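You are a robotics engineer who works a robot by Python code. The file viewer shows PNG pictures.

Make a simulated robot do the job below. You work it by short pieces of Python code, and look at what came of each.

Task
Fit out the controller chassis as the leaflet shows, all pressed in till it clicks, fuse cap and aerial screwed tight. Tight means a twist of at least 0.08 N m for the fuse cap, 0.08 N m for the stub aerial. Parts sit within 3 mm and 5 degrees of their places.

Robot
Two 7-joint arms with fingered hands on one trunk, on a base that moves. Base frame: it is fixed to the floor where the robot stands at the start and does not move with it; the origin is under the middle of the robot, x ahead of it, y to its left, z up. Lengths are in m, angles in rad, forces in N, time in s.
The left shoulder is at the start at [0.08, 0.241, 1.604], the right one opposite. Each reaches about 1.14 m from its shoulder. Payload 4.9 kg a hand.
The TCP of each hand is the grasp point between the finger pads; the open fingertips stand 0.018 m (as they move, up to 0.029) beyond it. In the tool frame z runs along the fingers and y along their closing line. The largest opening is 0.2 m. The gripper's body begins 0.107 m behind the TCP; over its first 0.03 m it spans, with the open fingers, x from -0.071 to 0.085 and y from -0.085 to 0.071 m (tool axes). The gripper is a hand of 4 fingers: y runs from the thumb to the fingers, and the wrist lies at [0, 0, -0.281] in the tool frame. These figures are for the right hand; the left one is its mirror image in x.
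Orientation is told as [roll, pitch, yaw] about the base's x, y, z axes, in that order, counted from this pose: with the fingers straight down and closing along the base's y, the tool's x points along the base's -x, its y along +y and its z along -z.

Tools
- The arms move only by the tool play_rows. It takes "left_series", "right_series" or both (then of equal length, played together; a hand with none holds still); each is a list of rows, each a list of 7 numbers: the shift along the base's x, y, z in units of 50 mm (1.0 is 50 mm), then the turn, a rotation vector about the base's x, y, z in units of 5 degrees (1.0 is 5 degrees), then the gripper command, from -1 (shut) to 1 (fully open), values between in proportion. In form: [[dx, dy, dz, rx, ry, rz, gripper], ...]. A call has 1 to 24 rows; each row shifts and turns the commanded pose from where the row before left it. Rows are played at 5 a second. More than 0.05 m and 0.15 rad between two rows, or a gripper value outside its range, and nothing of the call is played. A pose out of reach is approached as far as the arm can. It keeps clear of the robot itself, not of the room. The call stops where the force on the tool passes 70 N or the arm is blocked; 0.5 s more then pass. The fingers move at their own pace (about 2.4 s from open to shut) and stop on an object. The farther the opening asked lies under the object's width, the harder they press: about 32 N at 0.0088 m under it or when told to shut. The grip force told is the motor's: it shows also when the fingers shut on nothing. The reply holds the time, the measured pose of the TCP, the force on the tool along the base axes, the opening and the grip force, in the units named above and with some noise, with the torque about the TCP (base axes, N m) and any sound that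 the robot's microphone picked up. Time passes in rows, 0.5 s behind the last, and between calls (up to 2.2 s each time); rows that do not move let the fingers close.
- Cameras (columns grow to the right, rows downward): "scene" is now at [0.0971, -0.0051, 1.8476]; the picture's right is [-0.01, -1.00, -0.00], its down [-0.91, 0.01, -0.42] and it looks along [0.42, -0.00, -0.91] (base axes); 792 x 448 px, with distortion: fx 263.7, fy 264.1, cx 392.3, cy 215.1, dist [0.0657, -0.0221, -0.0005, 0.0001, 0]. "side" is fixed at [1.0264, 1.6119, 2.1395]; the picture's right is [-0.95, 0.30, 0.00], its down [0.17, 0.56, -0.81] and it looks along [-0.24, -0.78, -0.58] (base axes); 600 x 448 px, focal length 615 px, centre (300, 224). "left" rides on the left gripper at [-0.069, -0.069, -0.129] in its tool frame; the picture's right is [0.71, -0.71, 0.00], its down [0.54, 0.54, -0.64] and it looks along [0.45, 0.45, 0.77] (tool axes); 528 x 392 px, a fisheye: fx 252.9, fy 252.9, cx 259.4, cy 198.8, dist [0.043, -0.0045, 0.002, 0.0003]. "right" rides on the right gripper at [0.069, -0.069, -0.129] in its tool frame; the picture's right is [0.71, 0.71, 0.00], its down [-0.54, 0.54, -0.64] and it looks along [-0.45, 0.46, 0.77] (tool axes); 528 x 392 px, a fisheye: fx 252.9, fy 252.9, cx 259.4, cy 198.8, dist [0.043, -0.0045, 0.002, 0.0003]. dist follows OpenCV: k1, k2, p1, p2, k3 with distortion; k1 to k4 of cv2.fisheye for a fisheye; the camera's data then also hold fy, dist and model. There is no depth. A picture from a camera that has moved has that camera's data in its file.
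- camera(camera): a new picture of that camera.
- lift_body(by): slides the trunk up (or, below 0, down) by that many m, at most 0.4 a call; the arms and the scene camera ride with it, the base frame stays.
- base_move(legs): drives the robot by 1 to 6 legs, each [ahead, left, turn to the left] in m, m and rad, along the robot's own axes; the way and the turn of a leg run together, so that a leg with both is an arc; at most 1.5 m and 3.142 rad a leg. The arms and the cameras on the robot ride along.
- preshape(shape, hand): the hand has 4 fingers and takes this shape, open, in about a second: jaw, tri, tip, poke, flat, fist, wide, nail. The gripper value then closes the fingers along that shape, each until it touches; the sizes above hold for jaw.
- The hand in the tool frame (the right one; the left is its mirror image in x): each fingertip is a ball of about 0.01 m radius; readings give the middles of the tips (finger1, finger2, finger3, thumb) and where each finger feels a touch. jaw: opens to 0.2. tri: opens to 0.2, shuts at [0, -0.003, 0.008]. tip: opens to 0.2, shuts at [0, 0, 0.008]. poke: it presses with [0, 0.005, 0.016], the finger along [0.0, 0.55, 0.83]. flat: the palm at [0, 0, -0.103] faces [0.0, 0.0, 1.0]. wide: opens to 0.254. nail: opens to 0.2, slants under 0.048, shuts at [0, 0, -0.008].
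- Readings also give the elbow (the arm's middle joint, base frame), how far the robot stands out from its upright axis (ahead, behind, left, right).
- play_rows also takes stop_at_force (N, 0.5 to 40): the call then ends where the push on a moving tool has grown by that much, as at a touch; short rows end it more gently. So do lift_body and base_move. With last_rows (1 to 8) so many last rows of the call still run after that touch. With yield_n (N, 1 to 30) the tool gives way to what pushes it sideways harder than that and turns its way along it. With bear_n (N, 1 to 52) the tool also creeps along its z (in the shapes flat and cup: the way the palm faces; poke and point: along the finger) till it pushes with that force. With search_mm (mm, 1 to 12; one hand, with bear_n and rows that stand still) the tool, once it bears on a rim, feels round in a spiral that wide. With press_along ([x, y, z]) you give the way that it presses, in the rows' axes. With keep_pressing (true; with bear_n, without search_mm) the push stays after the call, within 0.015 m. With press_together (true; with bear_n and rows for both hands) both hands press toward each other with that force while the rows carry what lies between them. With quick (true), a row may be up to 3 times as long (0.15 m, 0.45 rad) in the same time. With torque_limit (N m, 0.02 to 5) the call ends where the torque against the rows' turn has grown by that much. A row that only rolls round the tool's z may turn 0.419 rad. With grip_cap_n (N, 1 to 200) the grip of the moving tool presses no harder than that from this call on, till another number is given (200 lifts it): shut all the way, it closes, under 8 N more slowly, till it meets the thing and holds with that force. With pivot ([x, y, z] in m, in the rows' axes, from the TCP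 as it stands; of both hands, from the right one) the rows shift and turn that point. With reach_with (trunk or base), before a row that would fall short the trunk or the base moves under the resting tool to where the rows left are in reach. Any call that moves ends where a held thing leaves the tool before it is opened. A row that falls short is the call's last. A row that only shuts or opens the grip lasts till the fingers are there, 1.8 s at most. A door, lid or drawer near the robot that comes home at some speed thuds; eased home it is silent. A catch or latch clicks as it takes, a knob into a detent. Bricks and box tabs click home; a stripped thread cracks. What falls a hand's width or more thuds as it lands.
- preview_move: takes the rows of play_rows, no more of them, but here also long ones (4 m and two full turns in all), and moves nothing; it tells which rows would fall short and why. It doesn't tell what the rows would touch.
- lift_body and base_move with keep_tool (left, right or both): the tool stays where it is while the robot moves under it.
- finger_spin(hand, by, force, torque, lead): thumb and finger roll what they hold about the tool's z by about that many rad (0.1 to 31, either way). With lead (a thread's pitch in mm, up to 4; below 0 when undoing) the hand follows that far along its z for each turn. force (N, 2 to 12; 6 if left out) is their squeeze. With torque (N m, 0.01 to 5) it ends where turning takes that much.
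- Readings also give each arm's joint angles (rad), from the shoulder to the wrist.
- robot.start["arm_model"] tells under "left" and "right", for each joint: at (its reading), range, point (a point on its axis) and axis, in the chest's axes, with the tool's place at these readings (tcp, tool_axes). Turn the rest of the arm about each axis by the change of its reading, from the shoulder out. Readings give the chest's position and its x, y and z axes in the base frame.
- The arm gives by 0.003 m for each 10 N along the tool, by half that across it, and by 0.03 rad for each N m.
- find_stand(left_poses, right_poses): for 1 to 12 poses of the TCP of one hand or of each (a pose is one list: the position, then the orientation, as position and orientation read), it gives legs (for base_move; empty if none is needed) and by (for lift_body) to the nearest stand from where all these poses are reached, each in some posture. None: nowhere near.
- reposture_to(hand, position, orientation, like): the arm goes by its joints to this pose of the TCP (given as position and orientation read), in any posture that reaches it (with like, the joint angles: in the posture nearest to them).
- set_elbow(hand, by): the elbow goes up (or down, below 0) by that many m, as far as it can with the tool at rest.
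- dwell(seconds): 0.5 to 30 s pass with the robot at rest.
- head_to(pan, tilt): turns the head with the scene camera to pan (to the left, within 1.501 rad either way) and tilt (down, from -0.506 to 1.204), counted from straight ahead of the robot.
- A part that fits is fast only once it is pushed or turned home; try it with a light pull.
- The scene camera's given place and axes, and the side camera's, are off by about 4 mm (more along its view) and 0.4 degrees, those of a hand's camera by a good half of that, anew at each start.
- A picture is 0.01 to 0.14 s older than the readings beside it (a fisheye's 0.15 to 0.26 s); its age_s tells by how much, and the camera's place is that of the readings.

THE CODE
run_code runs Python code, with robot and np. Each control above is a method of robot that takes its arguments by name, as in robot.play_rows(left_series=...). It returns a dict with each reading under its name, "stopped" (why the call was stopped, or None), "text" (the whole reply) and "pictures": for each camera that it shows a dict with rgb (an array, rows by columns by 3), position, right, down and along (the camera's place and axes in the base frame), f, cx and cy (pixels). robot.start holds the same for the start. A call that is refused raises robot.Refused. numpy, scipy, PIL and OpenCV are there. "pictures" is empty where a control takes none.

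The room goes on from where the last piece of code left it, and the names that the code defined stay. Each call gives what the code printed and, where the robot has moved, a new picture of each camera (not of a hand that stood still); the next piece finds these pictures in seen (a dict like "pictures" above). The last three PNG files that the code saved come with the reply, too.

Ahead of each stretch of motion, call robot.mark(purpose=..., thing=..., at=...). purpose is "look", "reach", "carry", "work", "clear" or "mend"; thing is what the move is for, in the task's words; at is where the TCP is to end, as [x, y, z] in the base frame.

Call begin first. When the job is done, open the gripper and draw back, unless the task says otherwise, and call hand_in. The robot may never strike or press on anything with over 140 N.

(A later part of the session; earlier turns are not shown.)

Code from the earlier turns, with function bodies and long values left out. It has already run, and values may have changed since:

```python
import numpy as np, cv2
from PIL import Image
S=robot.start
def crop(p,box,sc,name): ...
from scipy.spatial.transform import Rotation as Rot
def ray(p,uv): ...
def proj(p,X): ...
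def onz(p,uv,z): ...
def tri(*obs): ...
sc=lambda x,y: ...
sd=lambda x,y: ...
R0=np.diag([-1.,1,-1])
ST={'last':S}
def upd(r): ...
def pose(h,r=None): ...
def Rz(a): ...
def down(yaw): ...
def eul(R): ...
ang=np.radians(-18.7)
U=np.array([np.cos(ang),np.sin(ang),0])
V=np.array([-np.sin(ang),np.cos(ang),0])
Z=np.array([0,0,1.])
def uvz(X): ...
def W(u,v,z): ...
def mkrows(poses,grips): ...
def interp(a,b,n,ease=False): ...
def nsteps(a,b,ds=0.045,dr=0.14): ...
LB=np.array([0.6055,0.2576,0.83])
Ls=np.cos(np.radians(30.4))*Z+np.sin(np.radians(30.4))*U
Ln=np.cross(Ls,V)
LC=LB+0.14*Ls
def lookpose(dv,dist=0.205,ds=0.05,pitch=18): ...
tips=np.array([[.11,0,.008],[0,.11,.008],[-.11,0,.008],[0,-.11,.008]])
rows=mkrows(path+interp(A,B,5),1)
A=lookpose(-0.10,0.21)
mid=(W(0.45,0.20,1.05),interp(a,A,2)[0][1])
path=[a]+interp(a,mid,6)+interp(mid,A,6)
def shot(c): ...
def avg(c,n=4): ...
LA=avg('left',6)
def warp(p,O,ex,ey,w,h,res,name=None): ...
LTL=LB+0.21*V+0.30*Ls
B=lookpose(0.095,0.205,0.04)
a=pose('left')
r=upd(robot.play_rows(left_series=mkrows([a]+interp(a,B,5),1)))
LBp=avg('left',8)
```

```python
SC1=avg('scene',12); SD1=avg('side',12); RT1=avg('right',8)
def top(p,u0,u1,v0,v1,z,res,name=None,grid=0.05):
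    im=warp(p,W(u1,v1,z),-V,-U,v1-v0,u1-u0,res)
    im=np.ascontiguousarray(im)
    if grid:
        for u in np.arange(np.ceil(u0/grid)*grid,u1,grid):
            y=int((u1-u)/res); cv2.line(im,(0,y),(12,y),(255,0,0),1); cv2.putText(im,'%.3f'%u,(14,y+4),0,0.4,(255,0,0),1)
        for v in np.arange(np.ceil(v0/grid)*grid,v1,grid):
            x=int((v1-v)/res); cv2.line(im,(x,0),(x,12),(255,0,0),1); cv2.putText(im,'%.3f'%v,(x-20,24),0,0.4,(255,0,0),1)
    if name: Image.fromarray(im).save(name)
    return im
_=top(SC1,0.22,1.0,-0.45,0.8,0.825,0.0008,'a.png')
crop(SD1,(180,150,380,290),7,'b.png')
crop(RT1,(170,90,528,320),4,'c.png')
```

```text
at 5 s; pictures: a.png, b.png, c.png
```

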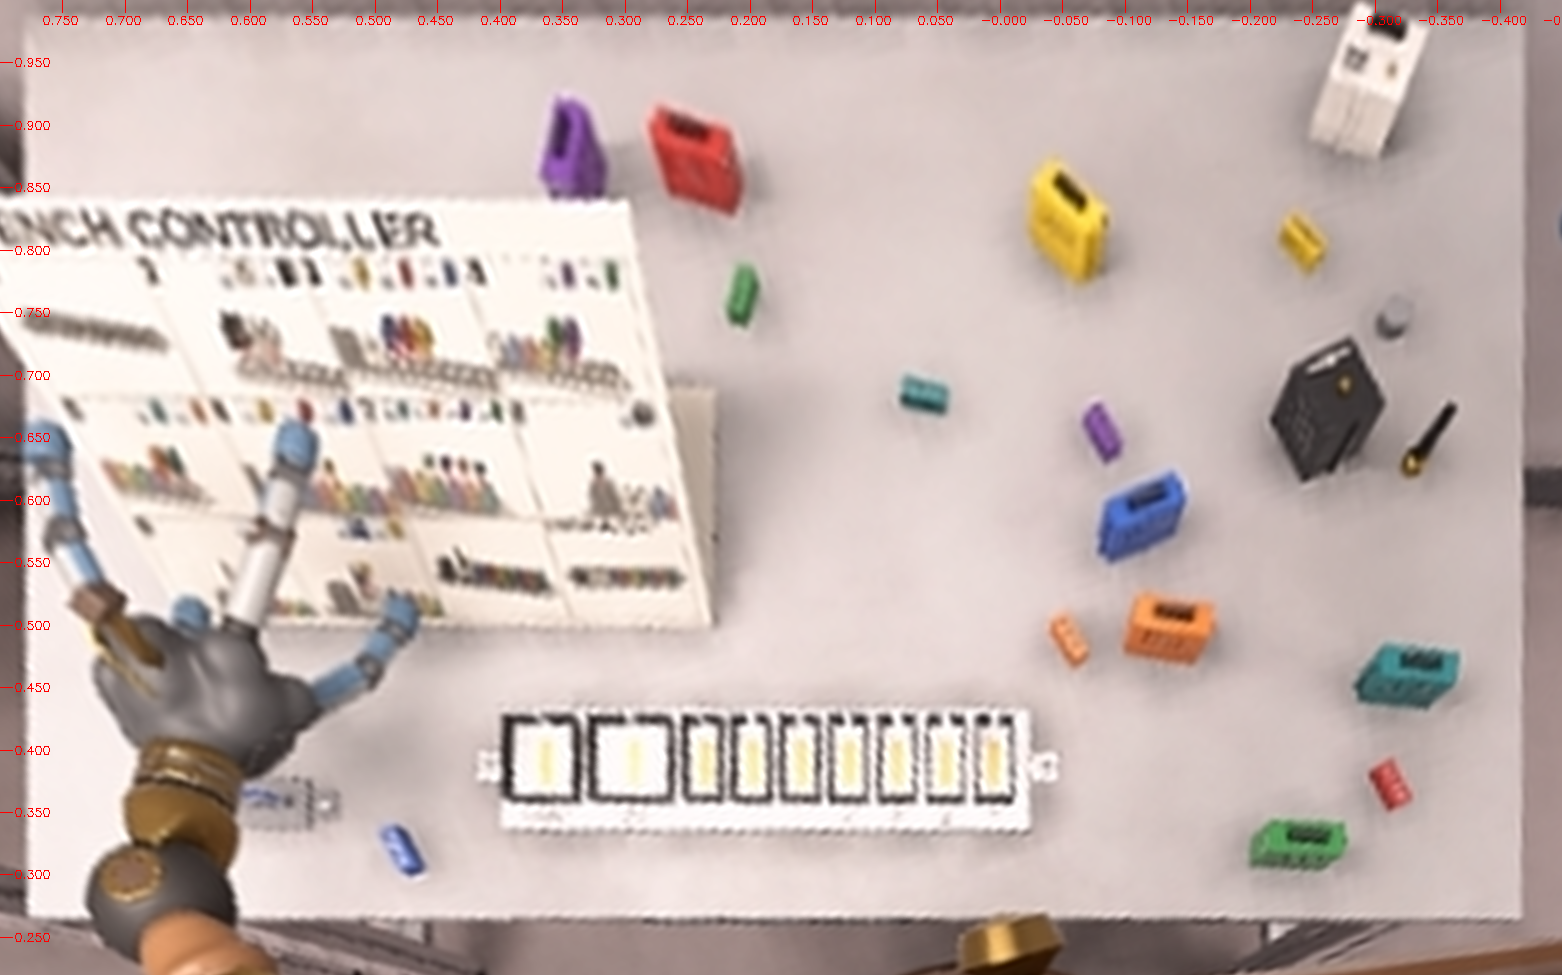

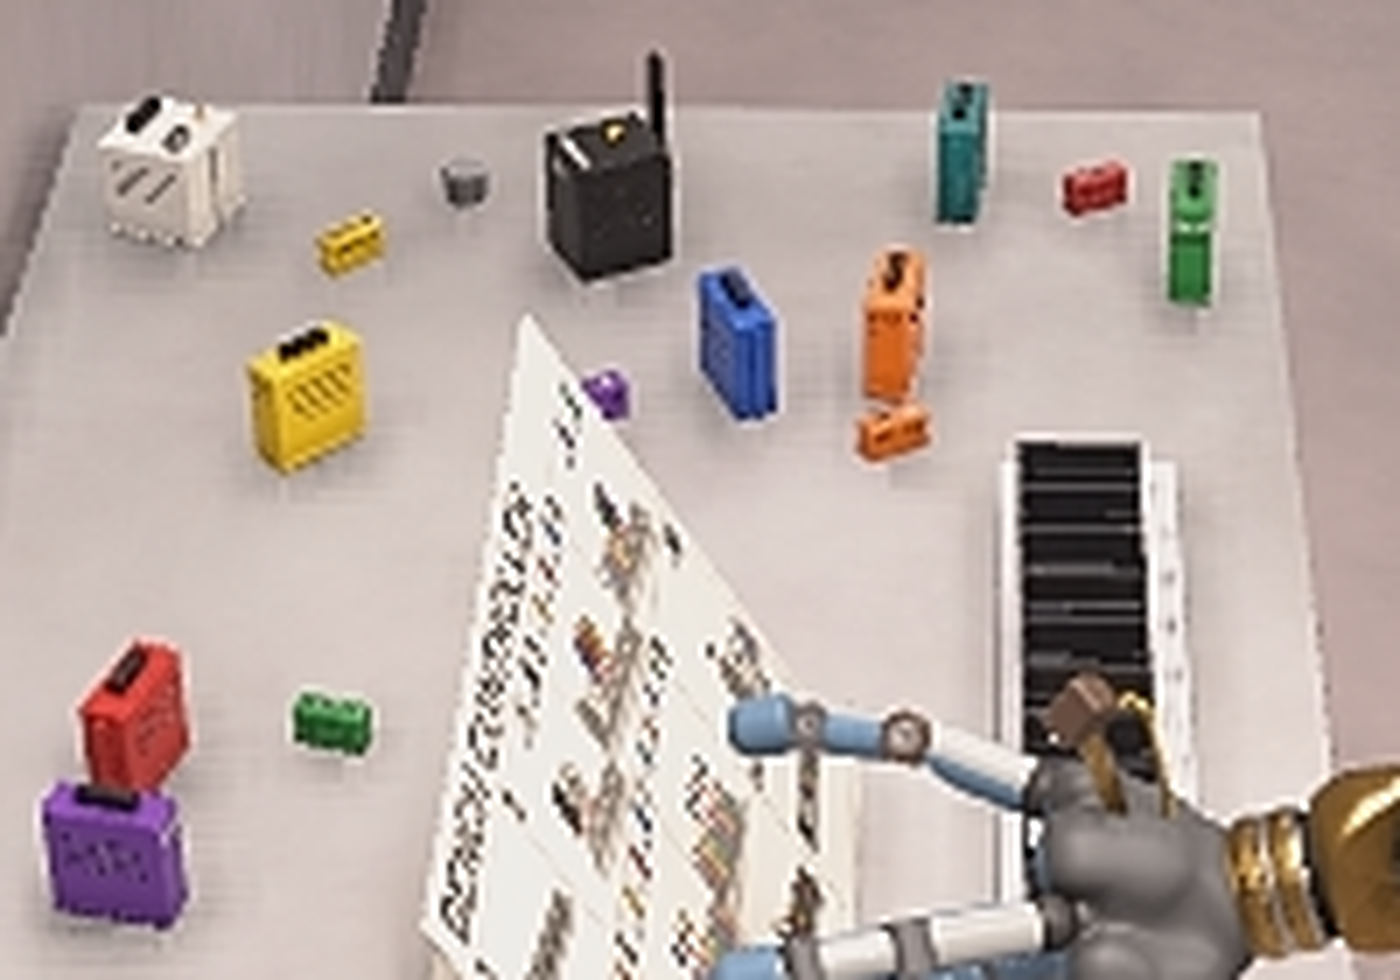

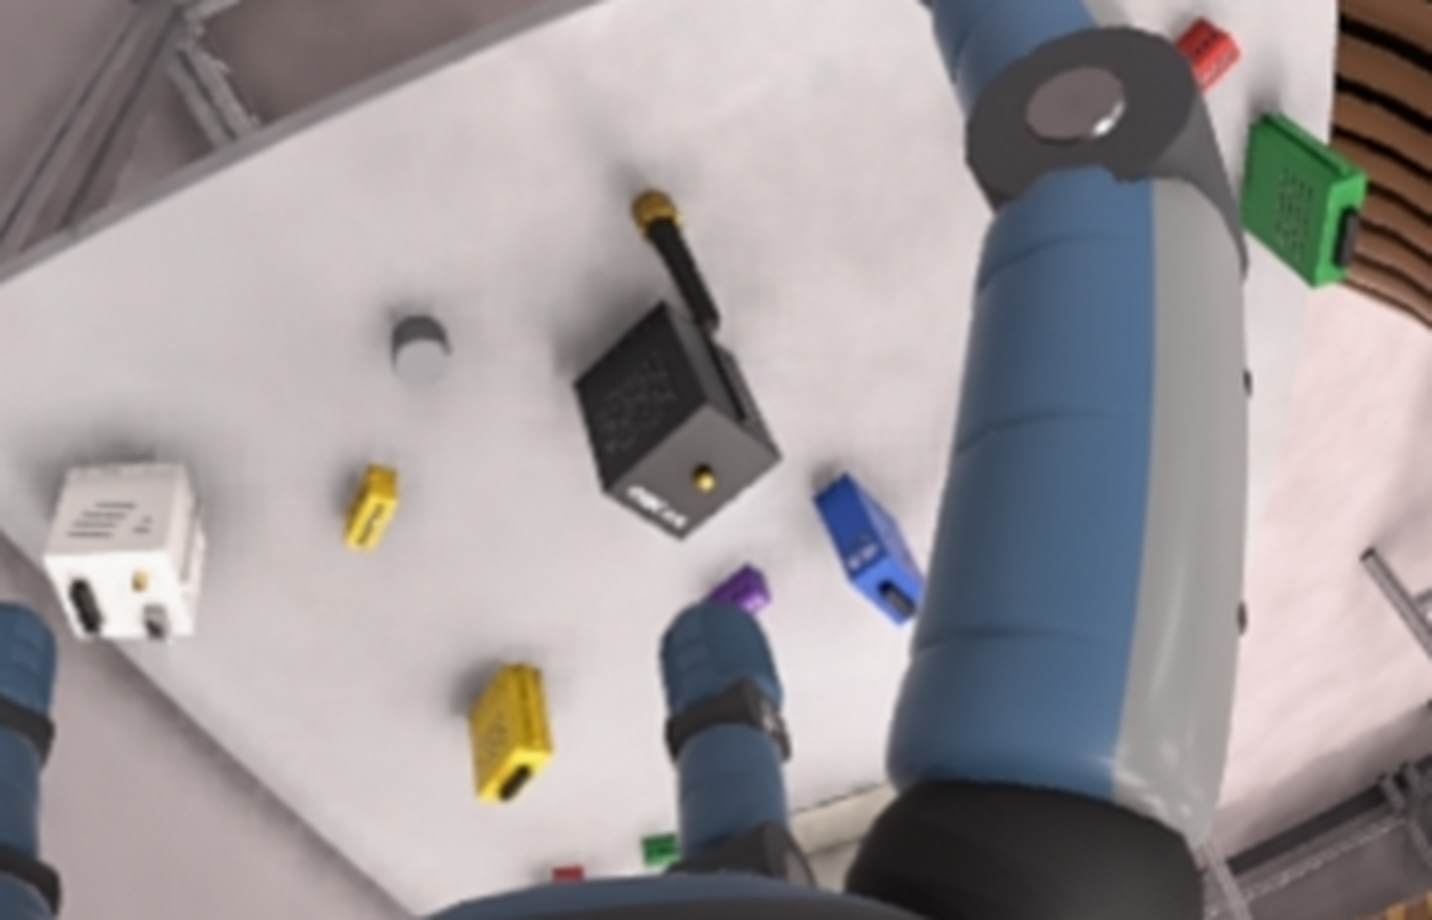

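```python
def overlay(p,lines,box,scl,name,pts=()):
    im=np.ascontiguousarray(np.array(Image.fromarray(p['rgb']).crop(box).resize((int((box[2]-box[0])*scl),int((box[3]-box[1])*scl)),Image.LANCZOS)))
    f=lambda X:((proj(p,X)-np.array(box[:2])+.5)*scl-.5)
    for L,c in lines:
        q=f(np.array(L)); cv2.polylines(im,[np.round(q*16).astype(np.int32)],False,c,1,cv2.LINE_AA,4)
    for X,c in pts:
        q=f(np.array(X)); cv2.circle(im,tuple(np.round(q*16).astype(int).tolist()),48,c,1,cv2.LINE_AA,4)
    if name: Image.fromarray(im).save(name)
    return im
t=np.linspace(0,2*np.pi,60)
circ=lambda c,r:np.stack([c[0]+r*np.cos(t),c[1]+r*np.sin(t),c[2]+0*t],1)
_=overlay(SD1,[(circ((0,0,0.825),0.15),(255,0,0)),(circ((0,0,0.825),0.2),(0,255,0)),(circ((0,0,0.0),0.3),(0,0,255)),(circ((0,0,0.25),0.3),(0,255,255))],(100,0,600,448),2.6,'a.png')
for pts in ([('left',0.86,0.33),('left',0.85,0.235),('left',0.39,0.13),('left',0.355,0.6),('right',0.9,-0.28),('right',0.39,0.365),('right',0.31,-0.23),('right',0.39,0.0)],):
    L=[[*W(u,v,0.88),0,0,ang+np.pi/2] for h,u,v in pts if h=='left']; Rr=[[*W(u,v,0.88),0,0,ang+np.pi/2] for h,u,v in pts if h=='right']
    q=robot.find_stand(left_poses=[list(map(float,x)) for x in L],right_poses=[list(map(float,x)) for x in Rr]); print(q['text'])
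```

```text
legs: [[0.3, 0.075, 0.0], [0.0, 0.0, -0.262]]
by: -0.1
at 5 s; pictures: scene, side, a.png
```

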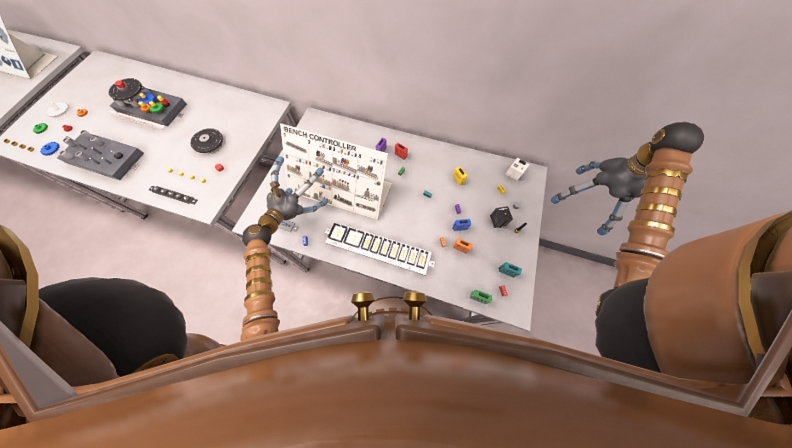

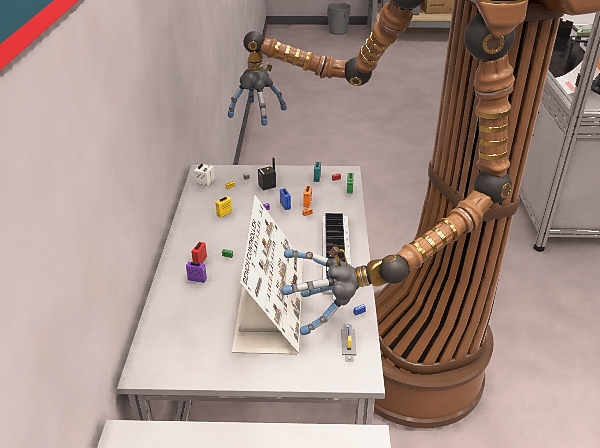

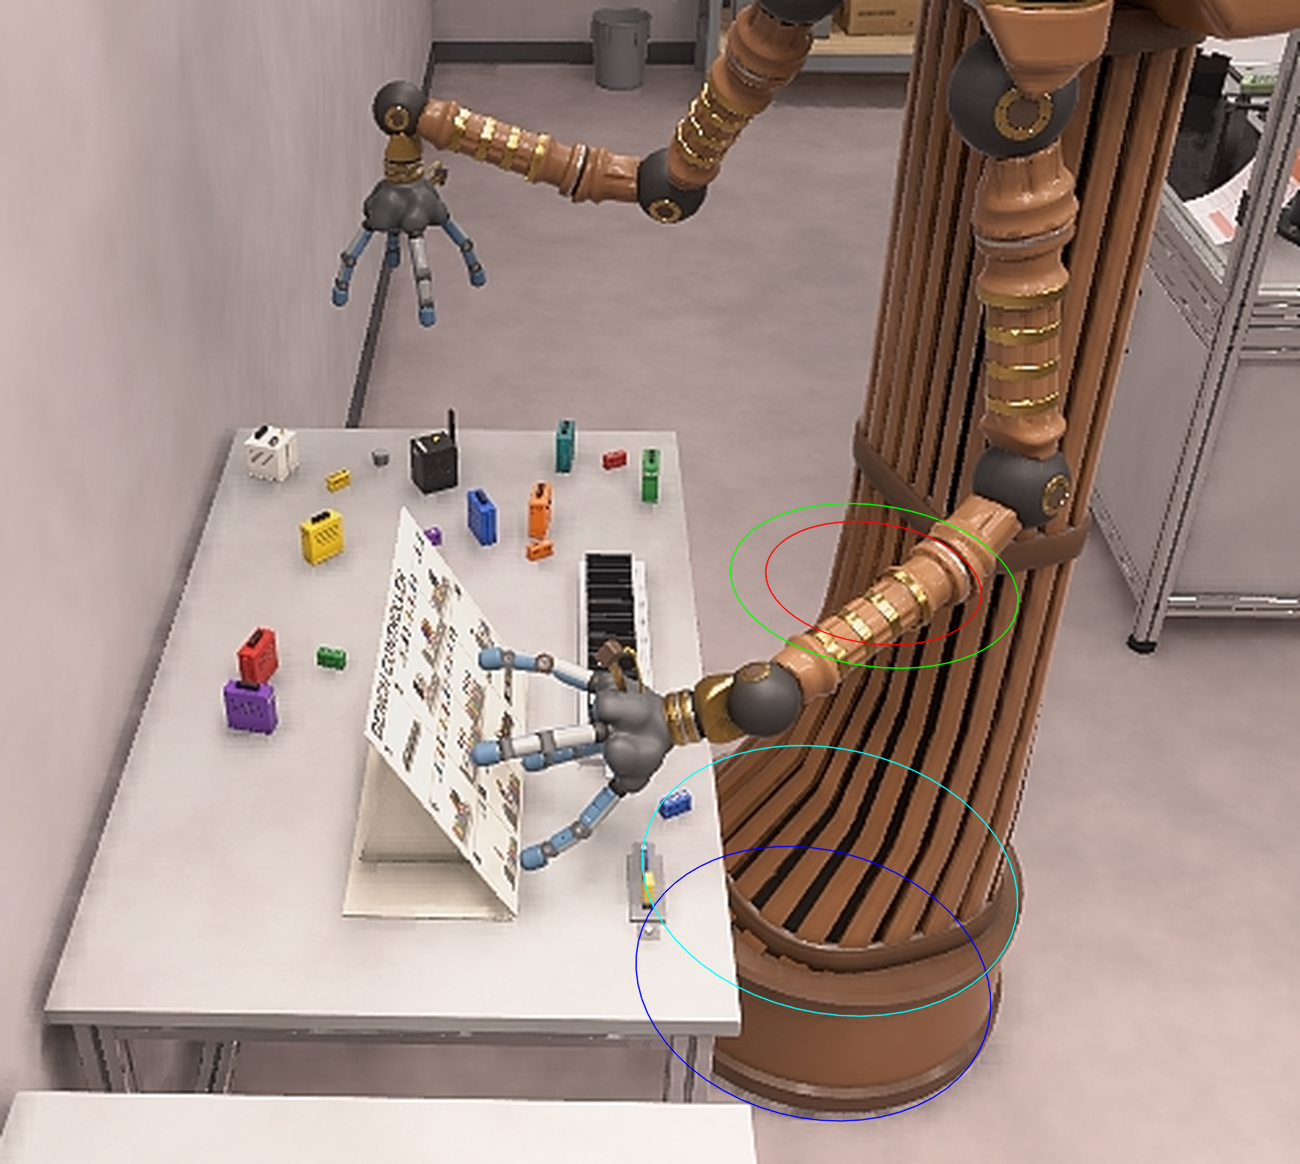

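```python
def tyaw(deg): return down(ang+np.radians(deg))
a=pose('left'); REST_L=(W(0.40,0.70,1.10),tyaw(25))
path=[a]+interp(a,REST_L,nsteps(a,REST_L))
print(min((((p+tips@R.T)-LB)@Ln-0.01).min() for p,R in path), min((p+tips@R.T)[:,2].min() for p,R in path))
rows=mkrows(path,1)
print(robot.preview_move(left_series=rows)['text'])
robot.mark(purpose='clear',thing='leaflet',at=REST_L[0].tolist())
r=upd(robot.play_rows(left_series=rows)); print(r['stopped'],r['left_position'],r['left_elbow'],r['left_joint angles'])
LT1=avg('left',6)
```

```text
0.022141971183048836 0.8772146582683541
every row is in reach
left fingertips at the last pose, as now bent (base frame): [[0.714, 0.548, 1.094], [0.593, 0.645, 1.094], [0.496, 0.524, 1.094], [0.617, 0.427, 1.094]]
None [0.6056, 0.5348, 1.1029] [0.3409, 0.2437, 1.2395] [-0.105, 0.562, 0.869, 1.676, -0.459, -2.018, 0.791]
at 8 s; pictures: scene, left, side
```

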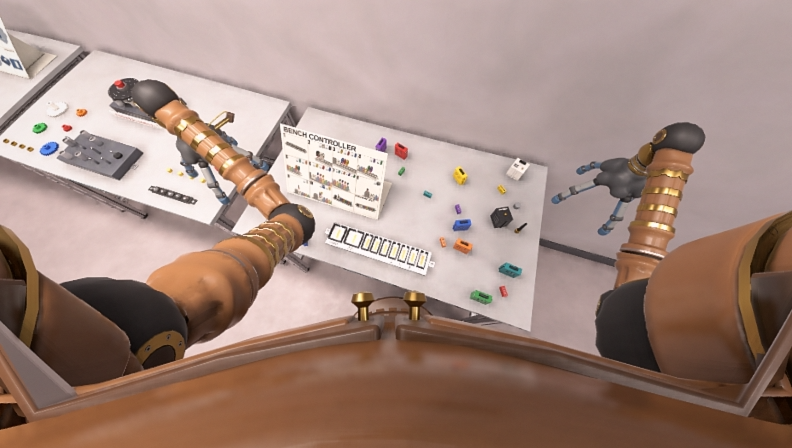

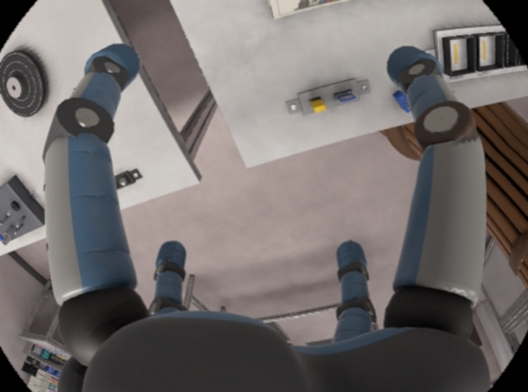

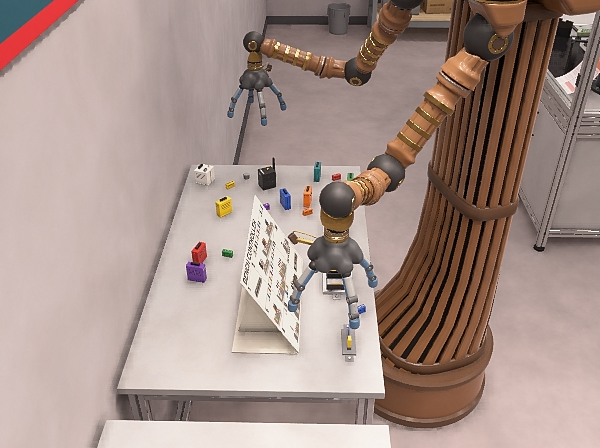

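```python
SC2=avg('scene',10)
x,y,h=r['robot x, y, heading']; tgt=W(0.12,0.08,0); th=ang-h
d=(Rz(-(h+th/2))@(tgt-np.array([x,y,0])))/np.sinc(th/2/np.pi)
print(d,th)
robot.mark(purpose='reach',thing='black power module',at=W(0.63,-0.57,1.057).tolist())
r=upd(robot.base_move(legs=[[float(d[0]),float(d[1]),float(th)]],keep_tool='left')); print(r['text'])
```

```text
[0.132  0.0633 0.    ] -0.32137657012293963
time_s: 11.4
left_position: [0.6035, 0.5347, 1.1006]
left_orientation: [-0.002, -0.001, 0.114]
left_contact_force: [0.5, 0.4, 0.5]
left_torque: [0.01, -0.02, 0.01]
left_opening: 0.1998
left_finger_force: 0.2
left_shape: jaw
left_fingertips: [[-0.1096, -0.0003, 0.009], [-0.0006, 0.11, 0.0079], [0.11, 0.0005, 0.0082], [0.0001, -0.1092, 0.0077]]
left_joint angles: [-0.197, 0.6, 1.627, 2.157, -0.672, -2.018, 0.229]
left_elbow: [0.5297, 0.1566, 1.2363]
right_position: [0.4163, -0.743, 1.0568]
right_orientation: [0.001, 0.0, -0.315]
right_contact_force: [-0.4, -0.5, 0.1]
right_torque: [0.03, -0.04, 0.01]
right_opening: 0.1999
right_finger_force: 0.0
right_shape: jaw
right_fingertips: [[0.1096, 0.0006, 0.0076], [0.0003, 0.1092, 0.0074], [-0.1091, -0.0004, 0.0079], [-0.0002, -0.1093, 0.0081]]
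right_joint angles: [1.496, 0.564, -1.026, 1.634, 0.506, -1.906, -1.937]
right_elbow: [0.1134, -0.4741, 1.237]
trunk travel left (down, up): [-0.622, 0.218]
robot x, y, heading: [0.1442, 0.0359, -0.315]
stands out: [0.626, 0.3, 0.729, 0.779]
chest position: [0.1443, 0.0349, 1.604]
chest axes: [[0.9503, -0.3112, -0.0026], [0.3112, 0.9503, 0.0009], [0.0022, -0.0016, 1.0]]
head pan, tilt: [-0.01, 1.138]
at 11 s; pictures: scene, right, side
```

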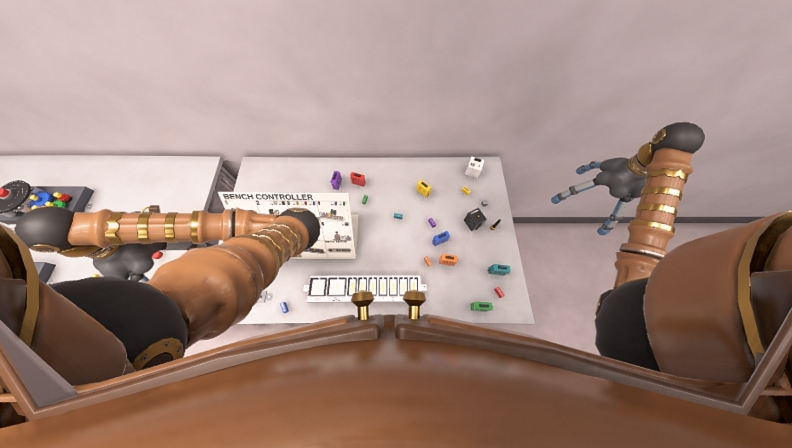

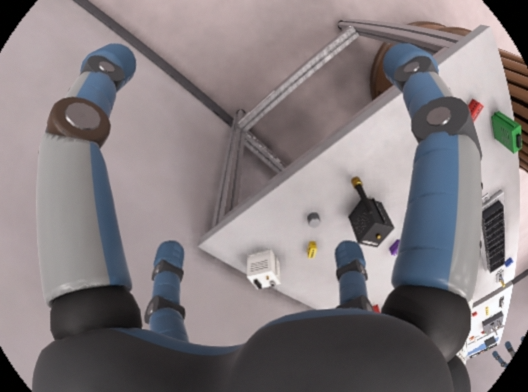

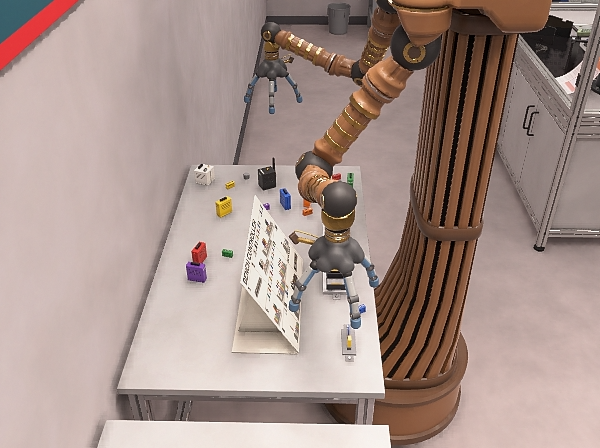

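```python
from scipy.optimize import least_squares
AM=S['arm_model']
def chest(r=None):
    r=r or ST['last']; C=np.array(r['chest axes']); return np.array(r['chest position']),C
print(chest()[1])
def chestR(r=None):
    p,C=chest(r); h=(r or ST['last'])['robot x, y, heading'][2]
    return p,(C.T if abs(C[0,1]-np.sin(h))<abs(C[1,0]-np.sin(h)) else C)
def fk(h,q,ch=None):
    m=AM[h]; T=np.eye(4); pts=[]
    for i in range(7):
        ax=np.array(m['axis'][i]);ax/=np.linalg.norm(ax); p=np.array(m['point'][i])
        pts.append(T[:3,:3]@p+T[:3,3])
        Rm=Rot.from_rotvec(ax*(q[i]-m['at'][i])).as_matrix(); M=np.eye(4);M[:3,:3]=Rm;M[:3,3]=p-Rm@p
        T=T@M
    cp,C=ch or chestR()
    tcp=T[:3,:3]@np.array(m['tcp'])+T[:3,3]; Rt=T[:3,:3]@np.array(m['tool_axes']).T
    return cp+C@tcp,C@Rt,cp+np.array(pts)@C.T
for h in ('left','right'):
    p,R,pts=fk(h,r[h+'_joint angles']); print(p,eul(R),pts[3],r[h+'_position'],r[h+'_elbow'])
def ik(h,P,q0,elb=None,w=0.02):
    rg=np.array(AM[h]['range']); q0=np.clip(q0,rg[:,0]+1e-3,rg[:,1]-1e-3)
    def f(q):
        p,R,pts=fk(h,q)
        e=[(p-P[0])*10,Rot.from_matrix(R@P[1].T).as_rotvec()*2,(q-q0)*0.002]
        if elb is not None: e.append((pts[3]-elb)*w*10)
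        return np.concatenate(e)
    s=least_squares(f,q0,bounds=(rg[:,0],rg[:,1])); p,R,pts=fk(h,s.x)
    return s.x,np.linalg.norm(p-P[0]),pts
for P in [(W(0.40,0.70,1.10),tyaw(25)),(W(0.38,0.72,1.0),tyaw(25)),(W(0.42,0.80,1.02),tyaw(10))]:
  for e in [W(0.0,0.65,1.3),W(0.1,0.75,1.45),W(0.15,0.55,1.2)]:
    q,err,pts=ik('left',P,np.array([0.8,0.4,-0.8,1.9,0.4,-1.9,1.0]),e); print(uvz(P[0]),q.round(2),round(err,4),uvz(pts[3]))
SC3=avg('scene',12); RT2=avg('right',8)
```

```text
[[ 0.9503 -0.3112 -0.0026]
 [ 0.3112  0.9503  0.0009]
 [ 0.0022 -0.0016  1.    ]]
[0.6004 0.5366 1.1006] [-0.0048 -0.0015  0.1139] [0.5301 0.1565 1.2336] [0.6035, 0.5347, 1.1006] [0.5297, 0.1566, 1.2363]
[ 0.4136 -0.7419  1.0603] [-0.0015 -0.0018 -0.3168] [ 0.1143 -0.4725  1.2386] [0.4163, -0.743, 1.0568] [0.1134, -0.4741, 1.237]
[0.4 0.7 1.1] [-0.86 -0.92  1.36  2.15  0.91 -1.77  1.88] 0.0 [-0.0023  0.6149  1.3253]
[0.4 0.7 1.1] [-0.94 -1.15  1.25  2.15  1.05 -1.55  2.02] 0.0001 [-0.0127  0.6705  1.4092]
[0.4 0.7 1.1] [ 1.87 -0.08 -0.78  2.24 -0.07 -2.01  0.86] 0.0171 [0.2275 0.3269 1.1557]
[0.38 0.72 1.  ] [-0.83 -0.95  1.18  1.98  0.85 -1.51  1.81] 0.0 [-0.0169  0.6105  1.3317]
[0.38 0.72 1.  ] [-0.94 -1.15  1.07  1.98  0.97 -1.33  1.96] 0.0001 [-0.0127  0.667   1.4031]
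[0.38 0.72 1.  ] [-0.61 -0.46  1.39  1.98  0.47 -1.86  1.38] 0.0 [0.063  0.4653 1.1991]
[0.42 0.8  1.02] [ 1.87  0.3  -0.9   1.78  0.25 -1.96  0.84] 0.0001 [0.1822 0.4815 1.1832]
[0.42 0.8  1.02] [ 1.87  0.3  -0.9   1.78  0.25 -1.96  0.84] 0.0002 [0.1821 0.4818 1.1833]
[0.42 0.8  1.02] [ 1.87  0.29 -0.9   1.78  0.25 -1.96  0.84] 0.0 [0.1823 0.4811 1.1831]
at 11 s; pictures: none, as the robot has not moved
```

```python
q0=np.array(r['left_joint angles'])
def leafdist(X):
    X=np.atleast_2d(X); d=X-LB; a_=np.clip(d@V,-0.212,0.212); b_=np.clip(d@Ls,0,0.302)
    return np.linalg.norm(d-a_[:,None]*V-b_[:,None]*Ls,axis=1)
for P,e in [((W(0.42,0.80,1.05),tyaw(15)),W(0.12,0.65,1.35)),((W(0.45,0.82,1.08),tyaw(10)),W(0.12,0.65,1.35)),((W(0.42,0.85,1.05),tyaw(15)),W(0.15,0.65,1.3))]:
    q,err,pts=ik('left',P,np.array([1.7,0.7,-1.1,1.9,0.6,-1.8,1.0]),e); print(uvz(P[0]),q.round(2),round(err,4),uvz(pts[3]))
    for t_ in np.linspace(0,1,7):
        p,R,pts=fk('left',q0+(q-q0)*t_); T=p+tips@R.T
        print('   ',uvz(p).round(3),'tilt',np.degrees(np.arccos(-R[2,2])).round(0),'leaf',leafdist(T).min().round(3),'zmin',T[:,2].min().round(3),'elb',uvz(pts[3]).round(2))
```

```text
[0.42 0.8  1.05] [ 1.87  0.32 -0.9   1.83  0.28 -2.01  0.95] 0.0018 [0.179  0.4917 1.1873]
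code11:10: RuntimeWarning: invalid value encountered in arccos
  print('   ',uvz(p).round(3),'tilt',np.degrees(np.arccos(-R[2,2])).round(0),'leaf',leafdist(T).min().round(3),'zmin',T[:,2].min().round(3),'elb',uvz(pts[3]).round(2))
    [0.397 0.701 1.101] tilt nan leaf 0.161 zmin 1.092 elb [0.45 0.32 1.23]
    [0.432 0.809 1.175] tilt 13.0 leaf 0.183 zmin 1.149 elb [0.44 0.4  1.23]
    [0.447 0.877 1.23 ] tilt 21.0 leaf 0.227 zmin 1.195 elb [0.4  0.47 1.23]
    [0.451 0.908 1.243] tilt 23.0 leaf 0.25 zmin 1.201 elb [0.34 0.51 1.22]
    [0.448 0.907 1.207] tilt 20.0 leaf 0.24 zmin 1.168 elb [0.28 0.53 1.21]
    [0.436 0.872 1.135] tilt 12.0 leaf 0.202 zmin 1.108 elb [0.22 0.52 1.2 ]
    [0.421 0.801 1.049] tilt 0.0 leaf 0.149 zmin 1.04 elb [0.18 0.49 1.19]
[0.45 0.82 1.08] [ 1.87  0.5  -1.03  1.78  0.47 -2.    1.05] 0.0001 [0.1616 0.557  1.221 ]
    [0.397 0.701 1.101] tilt nan leaf 0.161 zmin 1.092 elb [0.45 0.32 1.23]
    [0.462 0.811 1.188] tilt 15.0 leaf 0.167 zmin 1.156 elb [0.45 0.4  1.24]
    [0.501 0.882 1.264] tilt 25.0 leaf 0.219 zmin 1.22 elb [0.42 0.48 1.24]
    [0.523 0.914 1.296] tilt 28.0 leaf 0.25 zmin 1.251 elb [0.37 0.53 1.24]
    [0.525 0.916 1.268] tilt 24.0 leaf 0.235 zmin 1.228 elb [0.3  0.57 1.24]
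    [0.501 0.887 1.188] tilt 14.0 leaf 0.193 zmin 1.159 elb [0.23 0.57 1.23]
    [0.45 0.82 1.08] tilt nan leaf 0.154 zmin 1.072 elb [0.16 0.56 1.22]
[0.42 0.85 1.05] [ 1.87  0.46 -0.95  1.69  0.4  -1.95  1.  ] 0.0001 [0.163  0.5461 1.2145]
    [0.397 0.701 1.101] tilt nan leaf 0.161 zmin 1.092 elb [0.45 0.32 1.23]
    [0.454 0.812 1.178] tilt 14.0 leaf 0.17 zmin 1.148 elb [0.45 0.4  1.24]
    [0.485 0.888 1.243] tilt 23.0 leaf 0.218 zmin 1.202 elb [0.41 0.47 1.24]
    [0.5   0.927 1.266] tilt 25.0 leaf 0.25 zmin 1.225 elb [0.36 0.53 1.24]
    [0.496 0.936 1.235] tilt 22.0 leaf 0.245 zmin 1.196 elb [0.3  0.56 1.23]
    [0.468 0.913 1.156] tilt 13.0 leaf 0.217 zmin 1.128 elb [0.23 0.56 1.23]
    [0.42 0.85 1.05] tilt nan leaf 0.172 zmin 1.042 elb [0.16 0.55 1.21]
at 11 s; pictures: none, as the robot has not moved
```

```python
REST_L=(W(0.45,0.82,1.08),tyaw(10))
robot.mark(purpose='clear',thing='controller chassis',at=REST_L[0].tolist())
r=upd(robot.reposture_to(hand='left',position=REST_L[0].tolist(),orientation=eul(REST_L[1]).tolist(),like=[1.8,0.5,-1.03,1.78,0.47,-1.98,1.05]))
print(r['stopped'],r['left_joint angles'],uvz(r['left_elbow']),uvz(r['left_position']))
robot.mark(purpose='reach',thing='black power module',at=W(0.645,-0.255,0.89).tolist())
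r=upd(robot.preshape(shape='tip',hand='right')); print(r['text'])
SC4=avg('scene',12); RT3=avg('right',8); LT2=avg('left',6)
```

```text
None [1.852, 0.478, -0.998, 1.784, 0.442, -2.014, 1.026] [0.1673 0.5489 1.2185] [0.4501 0.8196 1.0795]
time_s: 20.5
left_position: [0.6893, 0.6319, 1.0794]
left_orientation: [0.003, 0.001, -0.151]
left_contact_force: [0.0, 0.6, -0.4]
left_torque: [-0.03, -0.02, -0.03]
left_opening: 0.1998
left_finger_force: 0.1
left_shape: jaw
left_fingertips: [[-0.1096, -0.0003, 0.009], [-0.0006, 0.11, 0.0079], [0.11, 0.0005, 0.0082], [0.0001, -0.1092, 0.0077]]
left_joint angles: [1.852, 0.478, -0.998, 1.784, 0.442, -2.014, 1.028]
left_elbow: [0.3345, 0.4663, 1.2185]
right_position: [0.4166, -0.7429, 1.0564]
right_orientation: [-0.001, 0.0, -0.315]
right_contact_force: [0.2, 0.4, 0.3]
right_torque: [-0.03, 0.0, -0.04]
right_opening: 0.1999
right_finger_force: 0.0
right_shape: tip
right_fingertips: [[0.1438, -0.0001, -0.0119], [0.0003, 0.1092, 0.0074], [-0.1443, -0.0001, -0.0121], [-0.0002, -0.1093, 0.0081]]
right_joint angles: [1.492, 0.565, -1.026, 1.63, 0.508, -1.906, -1.936]
right_elbow: [0.1158, -0.4737, 1.2371]
trunk travel left (down, up): [-0.622, 0.218]
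robot x, y, heading: [0.1442, 0.036, -0.315]
stands out: [0.664, 0.3, 0.856, 0.778]
chest position: [0.1431, 0.0384, 1.6046]
chest axes: [[0.9504, -0.3111, -0.0021], [0.3111, 0.9504, -0.0001], [0.0021, -0.0006, 1.0]]
head pan, tilt: [-0.01, 1.138]
at 20 s; pictures: scene, left, side
```

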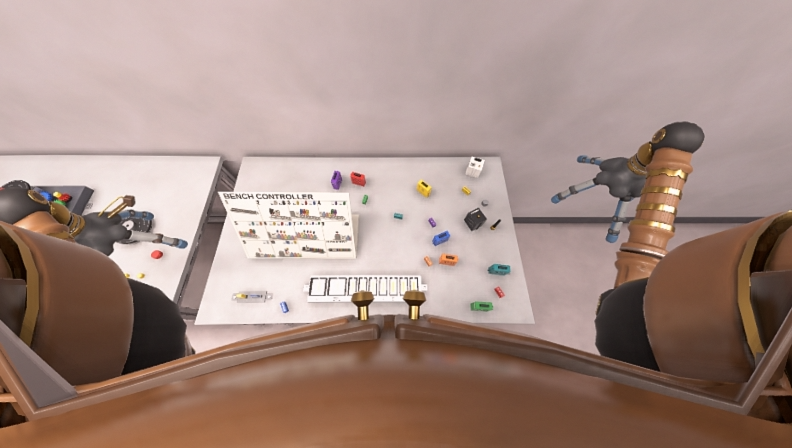

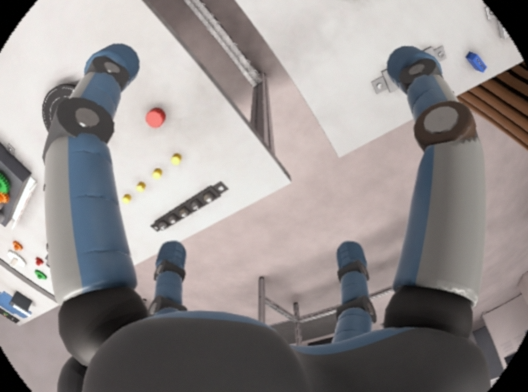

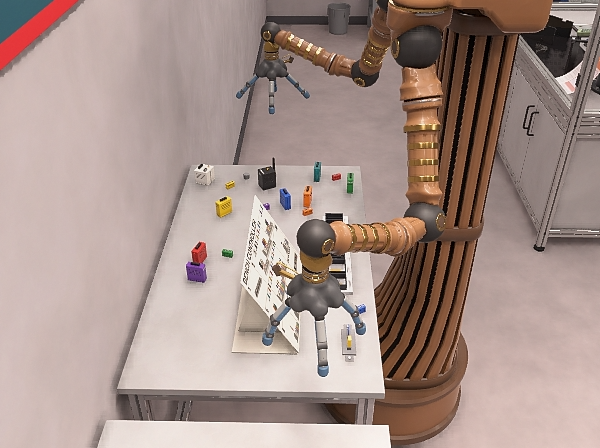

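```python
lib=r'''
from scipy.ndimage import map_coordinates, gaussian_filter
CAL={k:np.zeros(6) for k in ('scene','side','left','right')}
def tag(p,c): p['cam']=c; return p
def cor(p,d=None):
    d=CAL[p['cam']] if d is None else d
    M=np.array([p['right'],p['down'],p['along']]); u_,_,vt=np.linalg.svd(M); M=u_@vt
    q=dict(p); q['position']=p['position']+d[:3]@M
    M2=Rot.from_rotvec(d[3:]).as_matrix()@M
    q['right'],q['down'],q['along']=M2; return q
TM=np.stack([U,V,Z],1)
def objT(x):
    # x: u,v,z,beta(deg)[,tilt about a, tilt about b (deg)]
    R=TM@Rz(np.radians(x[3]))
    if len(x)>4: R=R@Rot.from_rotvec(np.radians([x[4],x[5],0])).as_matrix()
    return W(*x[:3]),R
def box(a0,a1,b0,b1,z0,z1): return np.array([[a0,b0,z0],[a1,b1,z1]],float)
def box_edges(B):
    E=[]
    for ax in range(3):
        o=[i for i in range(3) if i!=ax]
        for i in (0,1):
            for j in (0,1):
                p=np.zeros(3);p[o[0]]=B[i,o[0]];p[o[1]]=B[j,o[1]];q=p.copy();p[ax]=B[0,ax];q[ax]=B[1,ax];E.append((p,q))
    return E
def ring(ca,cb,z,r,n=16):
    t=np.linspace(0,2*np.pi,n+1); P=np.stack([ca+r*np.cos(t),cb+r*np.sin(t),z+0*t],1); return [(P[i],P[i+1]) for i in range(n)]
def rect(a0,a1,b0,b1,z):
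    P=np.array([[a0,b0,z],[a1,b0,z],[a1,b1,z],[a0,b1,z]]); return [(P[i],P[(i+1)%4]) for i in range(4)]
def hidden(c,X,boxes,m=2e-4):
    hid=np.zeros(len(X),bool); D=X-c; D=np.where(abs(D)<1e-12,1e-12,D)
    for B in boxes:
        t0=(B[0]+m-c)/D;t1=(B[1]-m-c)/D
        tn=np.minimum(t0,t1).max(1);tf=np.maximum(t0,t1).min(1)
        hid|=(tn<tf)&(tn<1)&(tf>0)
    return hid
def samples(p,T,model,step=2.0,end=1.5):
    E,boxes=model[:2]; o,R=T; out=[]
    for k,(a,b) in enumerate(E):
        q=proj(p,o+np.array([a,b])@R.T); L=np.linalg.norm(q[1]-q[0])
        if L>2000: L=2000
        n=int(max(1,(L-2*end)/step+1)); 
        s=np.array([.5]) if n==1 else np.linspace(end/L,1-end/L,n)
        out.append(np.stack([k+0*s,s],1))
    Sx=np.concatenate(out); EA=np.array(E); k=Sx[:,0].astype(int); s=Sx[:,1:]
    X=EA[k,0]*(1-s)+EA[k,1]*s; D=EA[k,1]-EA[k,0]; D/=np.linalg.norm(D,axis=1,keepdims=True)
    ok=~hidden(R.T@(p['position']-o),X,boxes)
    Xw=o+X@R.T; uv=proj(p,Xw); t=proj(p,Xw+1e-4*D@R.T)-uv; t/=np.linalg.norm(t,axis=1,keepdims=True)+1e-12
    H,Wd=p['rgb'].shape[:2]
    ok&=(uv[:,0]>4)&(uv[:,0]<Wd-5)&(uv[:,1]>4)&(uv[:,1]<H-5)&((Xw-p['position'])@p['along']>0.01)
    if p.get('mask') is not None:
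        ii=np.clip(np.round(uv).astype(int),0,[Wd-1,H-1]); ok&=~p['mask'][ii[:,1],ii[:,0]]
    return k[ok],s[ok],uv[ok],t[ok]
def find_edges(p,uv,t,rad,thr=5):
    n=np.stack([-t[:,1],t[:,0]],1); o=np.arange(-rad-1,rad+1.01,0.25)
    if 'fl' not in p: p['fl']=gaussian_filter(p['rgb'].astype(np.float32),(0.5,0.5,0))
    prof=0
    for dt in (-0.8,0,0.8):
        Q=uv[:,None]+o[None,:,None]*n[:,None]+dt*t[:,None]
        prof=prof+cv2.remap(p['fl'],Q[...,0].astype(np.float32),Q[...,1].astype(np.float32),cv2.INTER_CUBIC)/3
    g=np.linalg.norm(prof[:,4:]-prof[:,:-4],axis=2); oo=o[2:-2]
    pk=(g[:,1:-1]>=g[:,:-2])&(g[:,1:-1]>g[:,2:])&(g[:,1:-1]>thr)
    scr=np.where(pk,np.sqrt(g[:,1:-1])*np.exp(-0.5*(oo[1:-1]/rad)**2),0); i=scr.argmax(1)+1; j=np.arange(len(uv))
    a,b,c=g[j,i-1],g[j,i],g[j,i+1]; off=oo[i]+0.25*0.5*(a-c)/np.minimum(a-2*b+c,-1e-6)
    w=np.where(scr.max(1)>0,np.minimum(b/25,1),0); off=np.where(w>0,off,0)
    return uv+off[:,None]*n,n,w
def fit(items,par,free,rads=(4,3,2,1.5,1.5),prior=None,verbose=True,fs=0.4):
    """items: (picture, pose fn(par), model fn(par)[, weight]); par: dict name->array; free: {name: indices}"""
    par={k:np.array(v,float) for k,v in par.items()}; idx=[(k,i) for k,ii in free.items() for i in ii]
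    def unpack(x):
        P={k:v.copy() for k,v in par.items()}
        for (k,i),v in zip(idx,x): P[k][i]=v
        return P
    x=np.array([par[k][i] for k,i in idx]); x0=x.copy()
    cam=lambda p,P: cor(p,P.get(p['cam']))
    pw=np.array([ (1/prior[k][i] if prior and k in prior else 0) for k,i in idx])
    for i_,(k,i) in enumerate(idx):
        if k in CAL: x0[i_]=0
    for rad in rads:
        P=unpack(x); data=[]
        for it in items:
            p,pf,mf=it[:3]
            if 'fl' not in p: p['fl']=gaussian_filter(p['rgb'].astype(np.float32),(0.5,0.5,0))
            c=cam(p,P); k,s,uv,t=samples(c,pf(P),mf(P))
            if len(k)==0: continue
            m,n,w=find_edges(c,uv,t,rad); g=w>0
            if g.sum(): data.append((it,k[g],s[g],m[g],n[g],w[g]*(it[3] if len(it)>3 else 1)))
        def res(x,split=False):
            P=unpack(x); out=[]; cc={}
            for it,k,s,m,n,w in data:
                p,pf,mf=it[:3]; o,R=pf(P); EA=np.array(mf(P)[0]); X=EA[k,0]*(1-s)+EA[k,1]*s
                if id(p) not in cc: cc[id(p)]=cam(p,P)
                out.append(((proj(cc[id(p)],o+X@R.T)-m)*n).sum(1))
            return out if split else np.concatenate(out)
        wt=np.concatenate([d[5] for d in data]); h=np.array([1e-3 if (abs(v)>2 or (k not in CAL and k[0]!='d' and i>=3)) else 1e-5 for (k,i),v in zip(idx,x)])
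        r0=res(x); J=np.stack([(res(x+h[i]*np.eye(len(x))[i])-r0)/h[i] for i in range(len(x))],1); dx=np.zeros(len(x))
        for _ in range(12):
            e=r0+J@dx; ww=wt/(1+(e/max(fs,rad/4))**2)
            Hh=J.T@(J*ww[:,None])+np.diag(pw**2+1e-9); dx=-np.linalg.solve(Hh,J.T@(ww*r0)+pw**2*(x-x0))
        x=x+dx
    P=unpack(x); rs=res(x,True); P['_sd']=dict(zip(idx,0.6*np.sqrt(np.diag(np.linalg.inv(Hh)))))
    P['_res']=[(len(e),round(float(np.median(abs(e))),2)) for e in rs]
    if verbose:
        print('res',P['_res'])
        for k in free: print(k,P[k].round(4),'sd',np.array([P['_sd'][(k,i)] for i in free[k]]).round(4))
    return P
def show(views,name,size=380,cols=4,margin=10,draw=True):
    """views: (picture, [(T,model),...][, cal])"""
    tiles=[]
    for vw in views:
        p=cor(vw[0],vw[2] if len(vw)>2 else None); objs=vw[1]
        q=np.concatenate([proj(p,T[0]+np.array(m[0]).reshape(-1,3)@T[1].T) for T,m in objs])
        c=(q.min(0)+q.max(0))/2; half=(q.max(0)-q.min(0)).max()/2+margin; s=size/(2*half); o=c-half
        im=cv2.warpAffine(p['rgb'],np.array([[s,0,-o[0]*s],[0,s,-o[1]*s]]),(size,size),flags=cv2.INTER_CUBIC)
        if draw:
            for T,m in objs:
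                k,_,uv,t=samples(p,T,m,step=max(0.4,5/s),end=0.2)
                for a in (uv-o)*s: cv2.circle(im,(int(a[0]*16),int(a[1]*16)),12,(255,0,255),-1,cv2.LINE_AA,4)
        tiles.append(im)
    cols=min(cols,len(tiles))
    while len(tiles)%cols: tiles.append(np.zeros_like(tiles[0]))
    Image.fromarray(np.vstack([np.hstack(tiles[i:i+cols]) for i in range(0,len(tiles),cols)])).save(name)
'''
open('lib.py','w').write(lib); exec(lib)
for p in (SC1,SC2,SC3,SC4): tag(p,'scene')
tag(SD1,'side')
for p in (RT1,RT2,RT3): tag(p,'right')
for p in (LA,LBp,LT1,LT2): tag(p,'left')
def avg(c,n=6):
    rs=[robot.camera(camera=c) for i in range(n)]; ps=[q['pictures'][c] for q in rs]
    p=dict(ps[-1]); p['rgb']=np.mean([q['rgb'].astype(float) for q in ps],0).round().astype(np.uint8)
    for k in ('position','right','down','along'): p[k]=np.mean([q[k] for q in ps],0)
    p['sdpos']=np.std([q['position'] for q in ps],0); p['raw']=rs[-1]
    return tag(p,c)
t_=avg('right',6); print(t_['sdpos'],t_['raw'].keys())
def mbox(d): B=box(-d[0]/2,d[0]/2,-d[1]/2,d[1]/2,0,d[2]); return box_edges(B),[B]
ZT=0.825
OB={'black':[0.645,-0.255,ZT,-150],'white':[0.90,-0.28,ZT,170],'blue':[0.57,-0.108,ZT,118],'yellow':[0.805,-0.052,ZT,-140],'green':[0.31,-0.228,ZT,-90],'orange':[0.483,-0.128,ZT,-97],'teal':[0.447,-0.312,ZT,85],'red':[0.853,0.236,ZT,65],'purple':[0.845,0.33,ZT,-10]}
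DM={'black':[0.06,0.05,0.075],'white':[0.06,0.06,0.055],'mod':[0.06,0.022,0.06]}
show([(p,[(objT(OB[k]),mbox(DM.get(k,DM['mod'])))]) for k in ('black','white','blue') for p in (SC1,SC4,SD1,RT1,RT3)],'a.png',300,5)
```

```text
[0. 0. 0.] dict_keys(['stopped', 'text', 'taken', 'pictures'])
at 20 s; pictures: a.png
```

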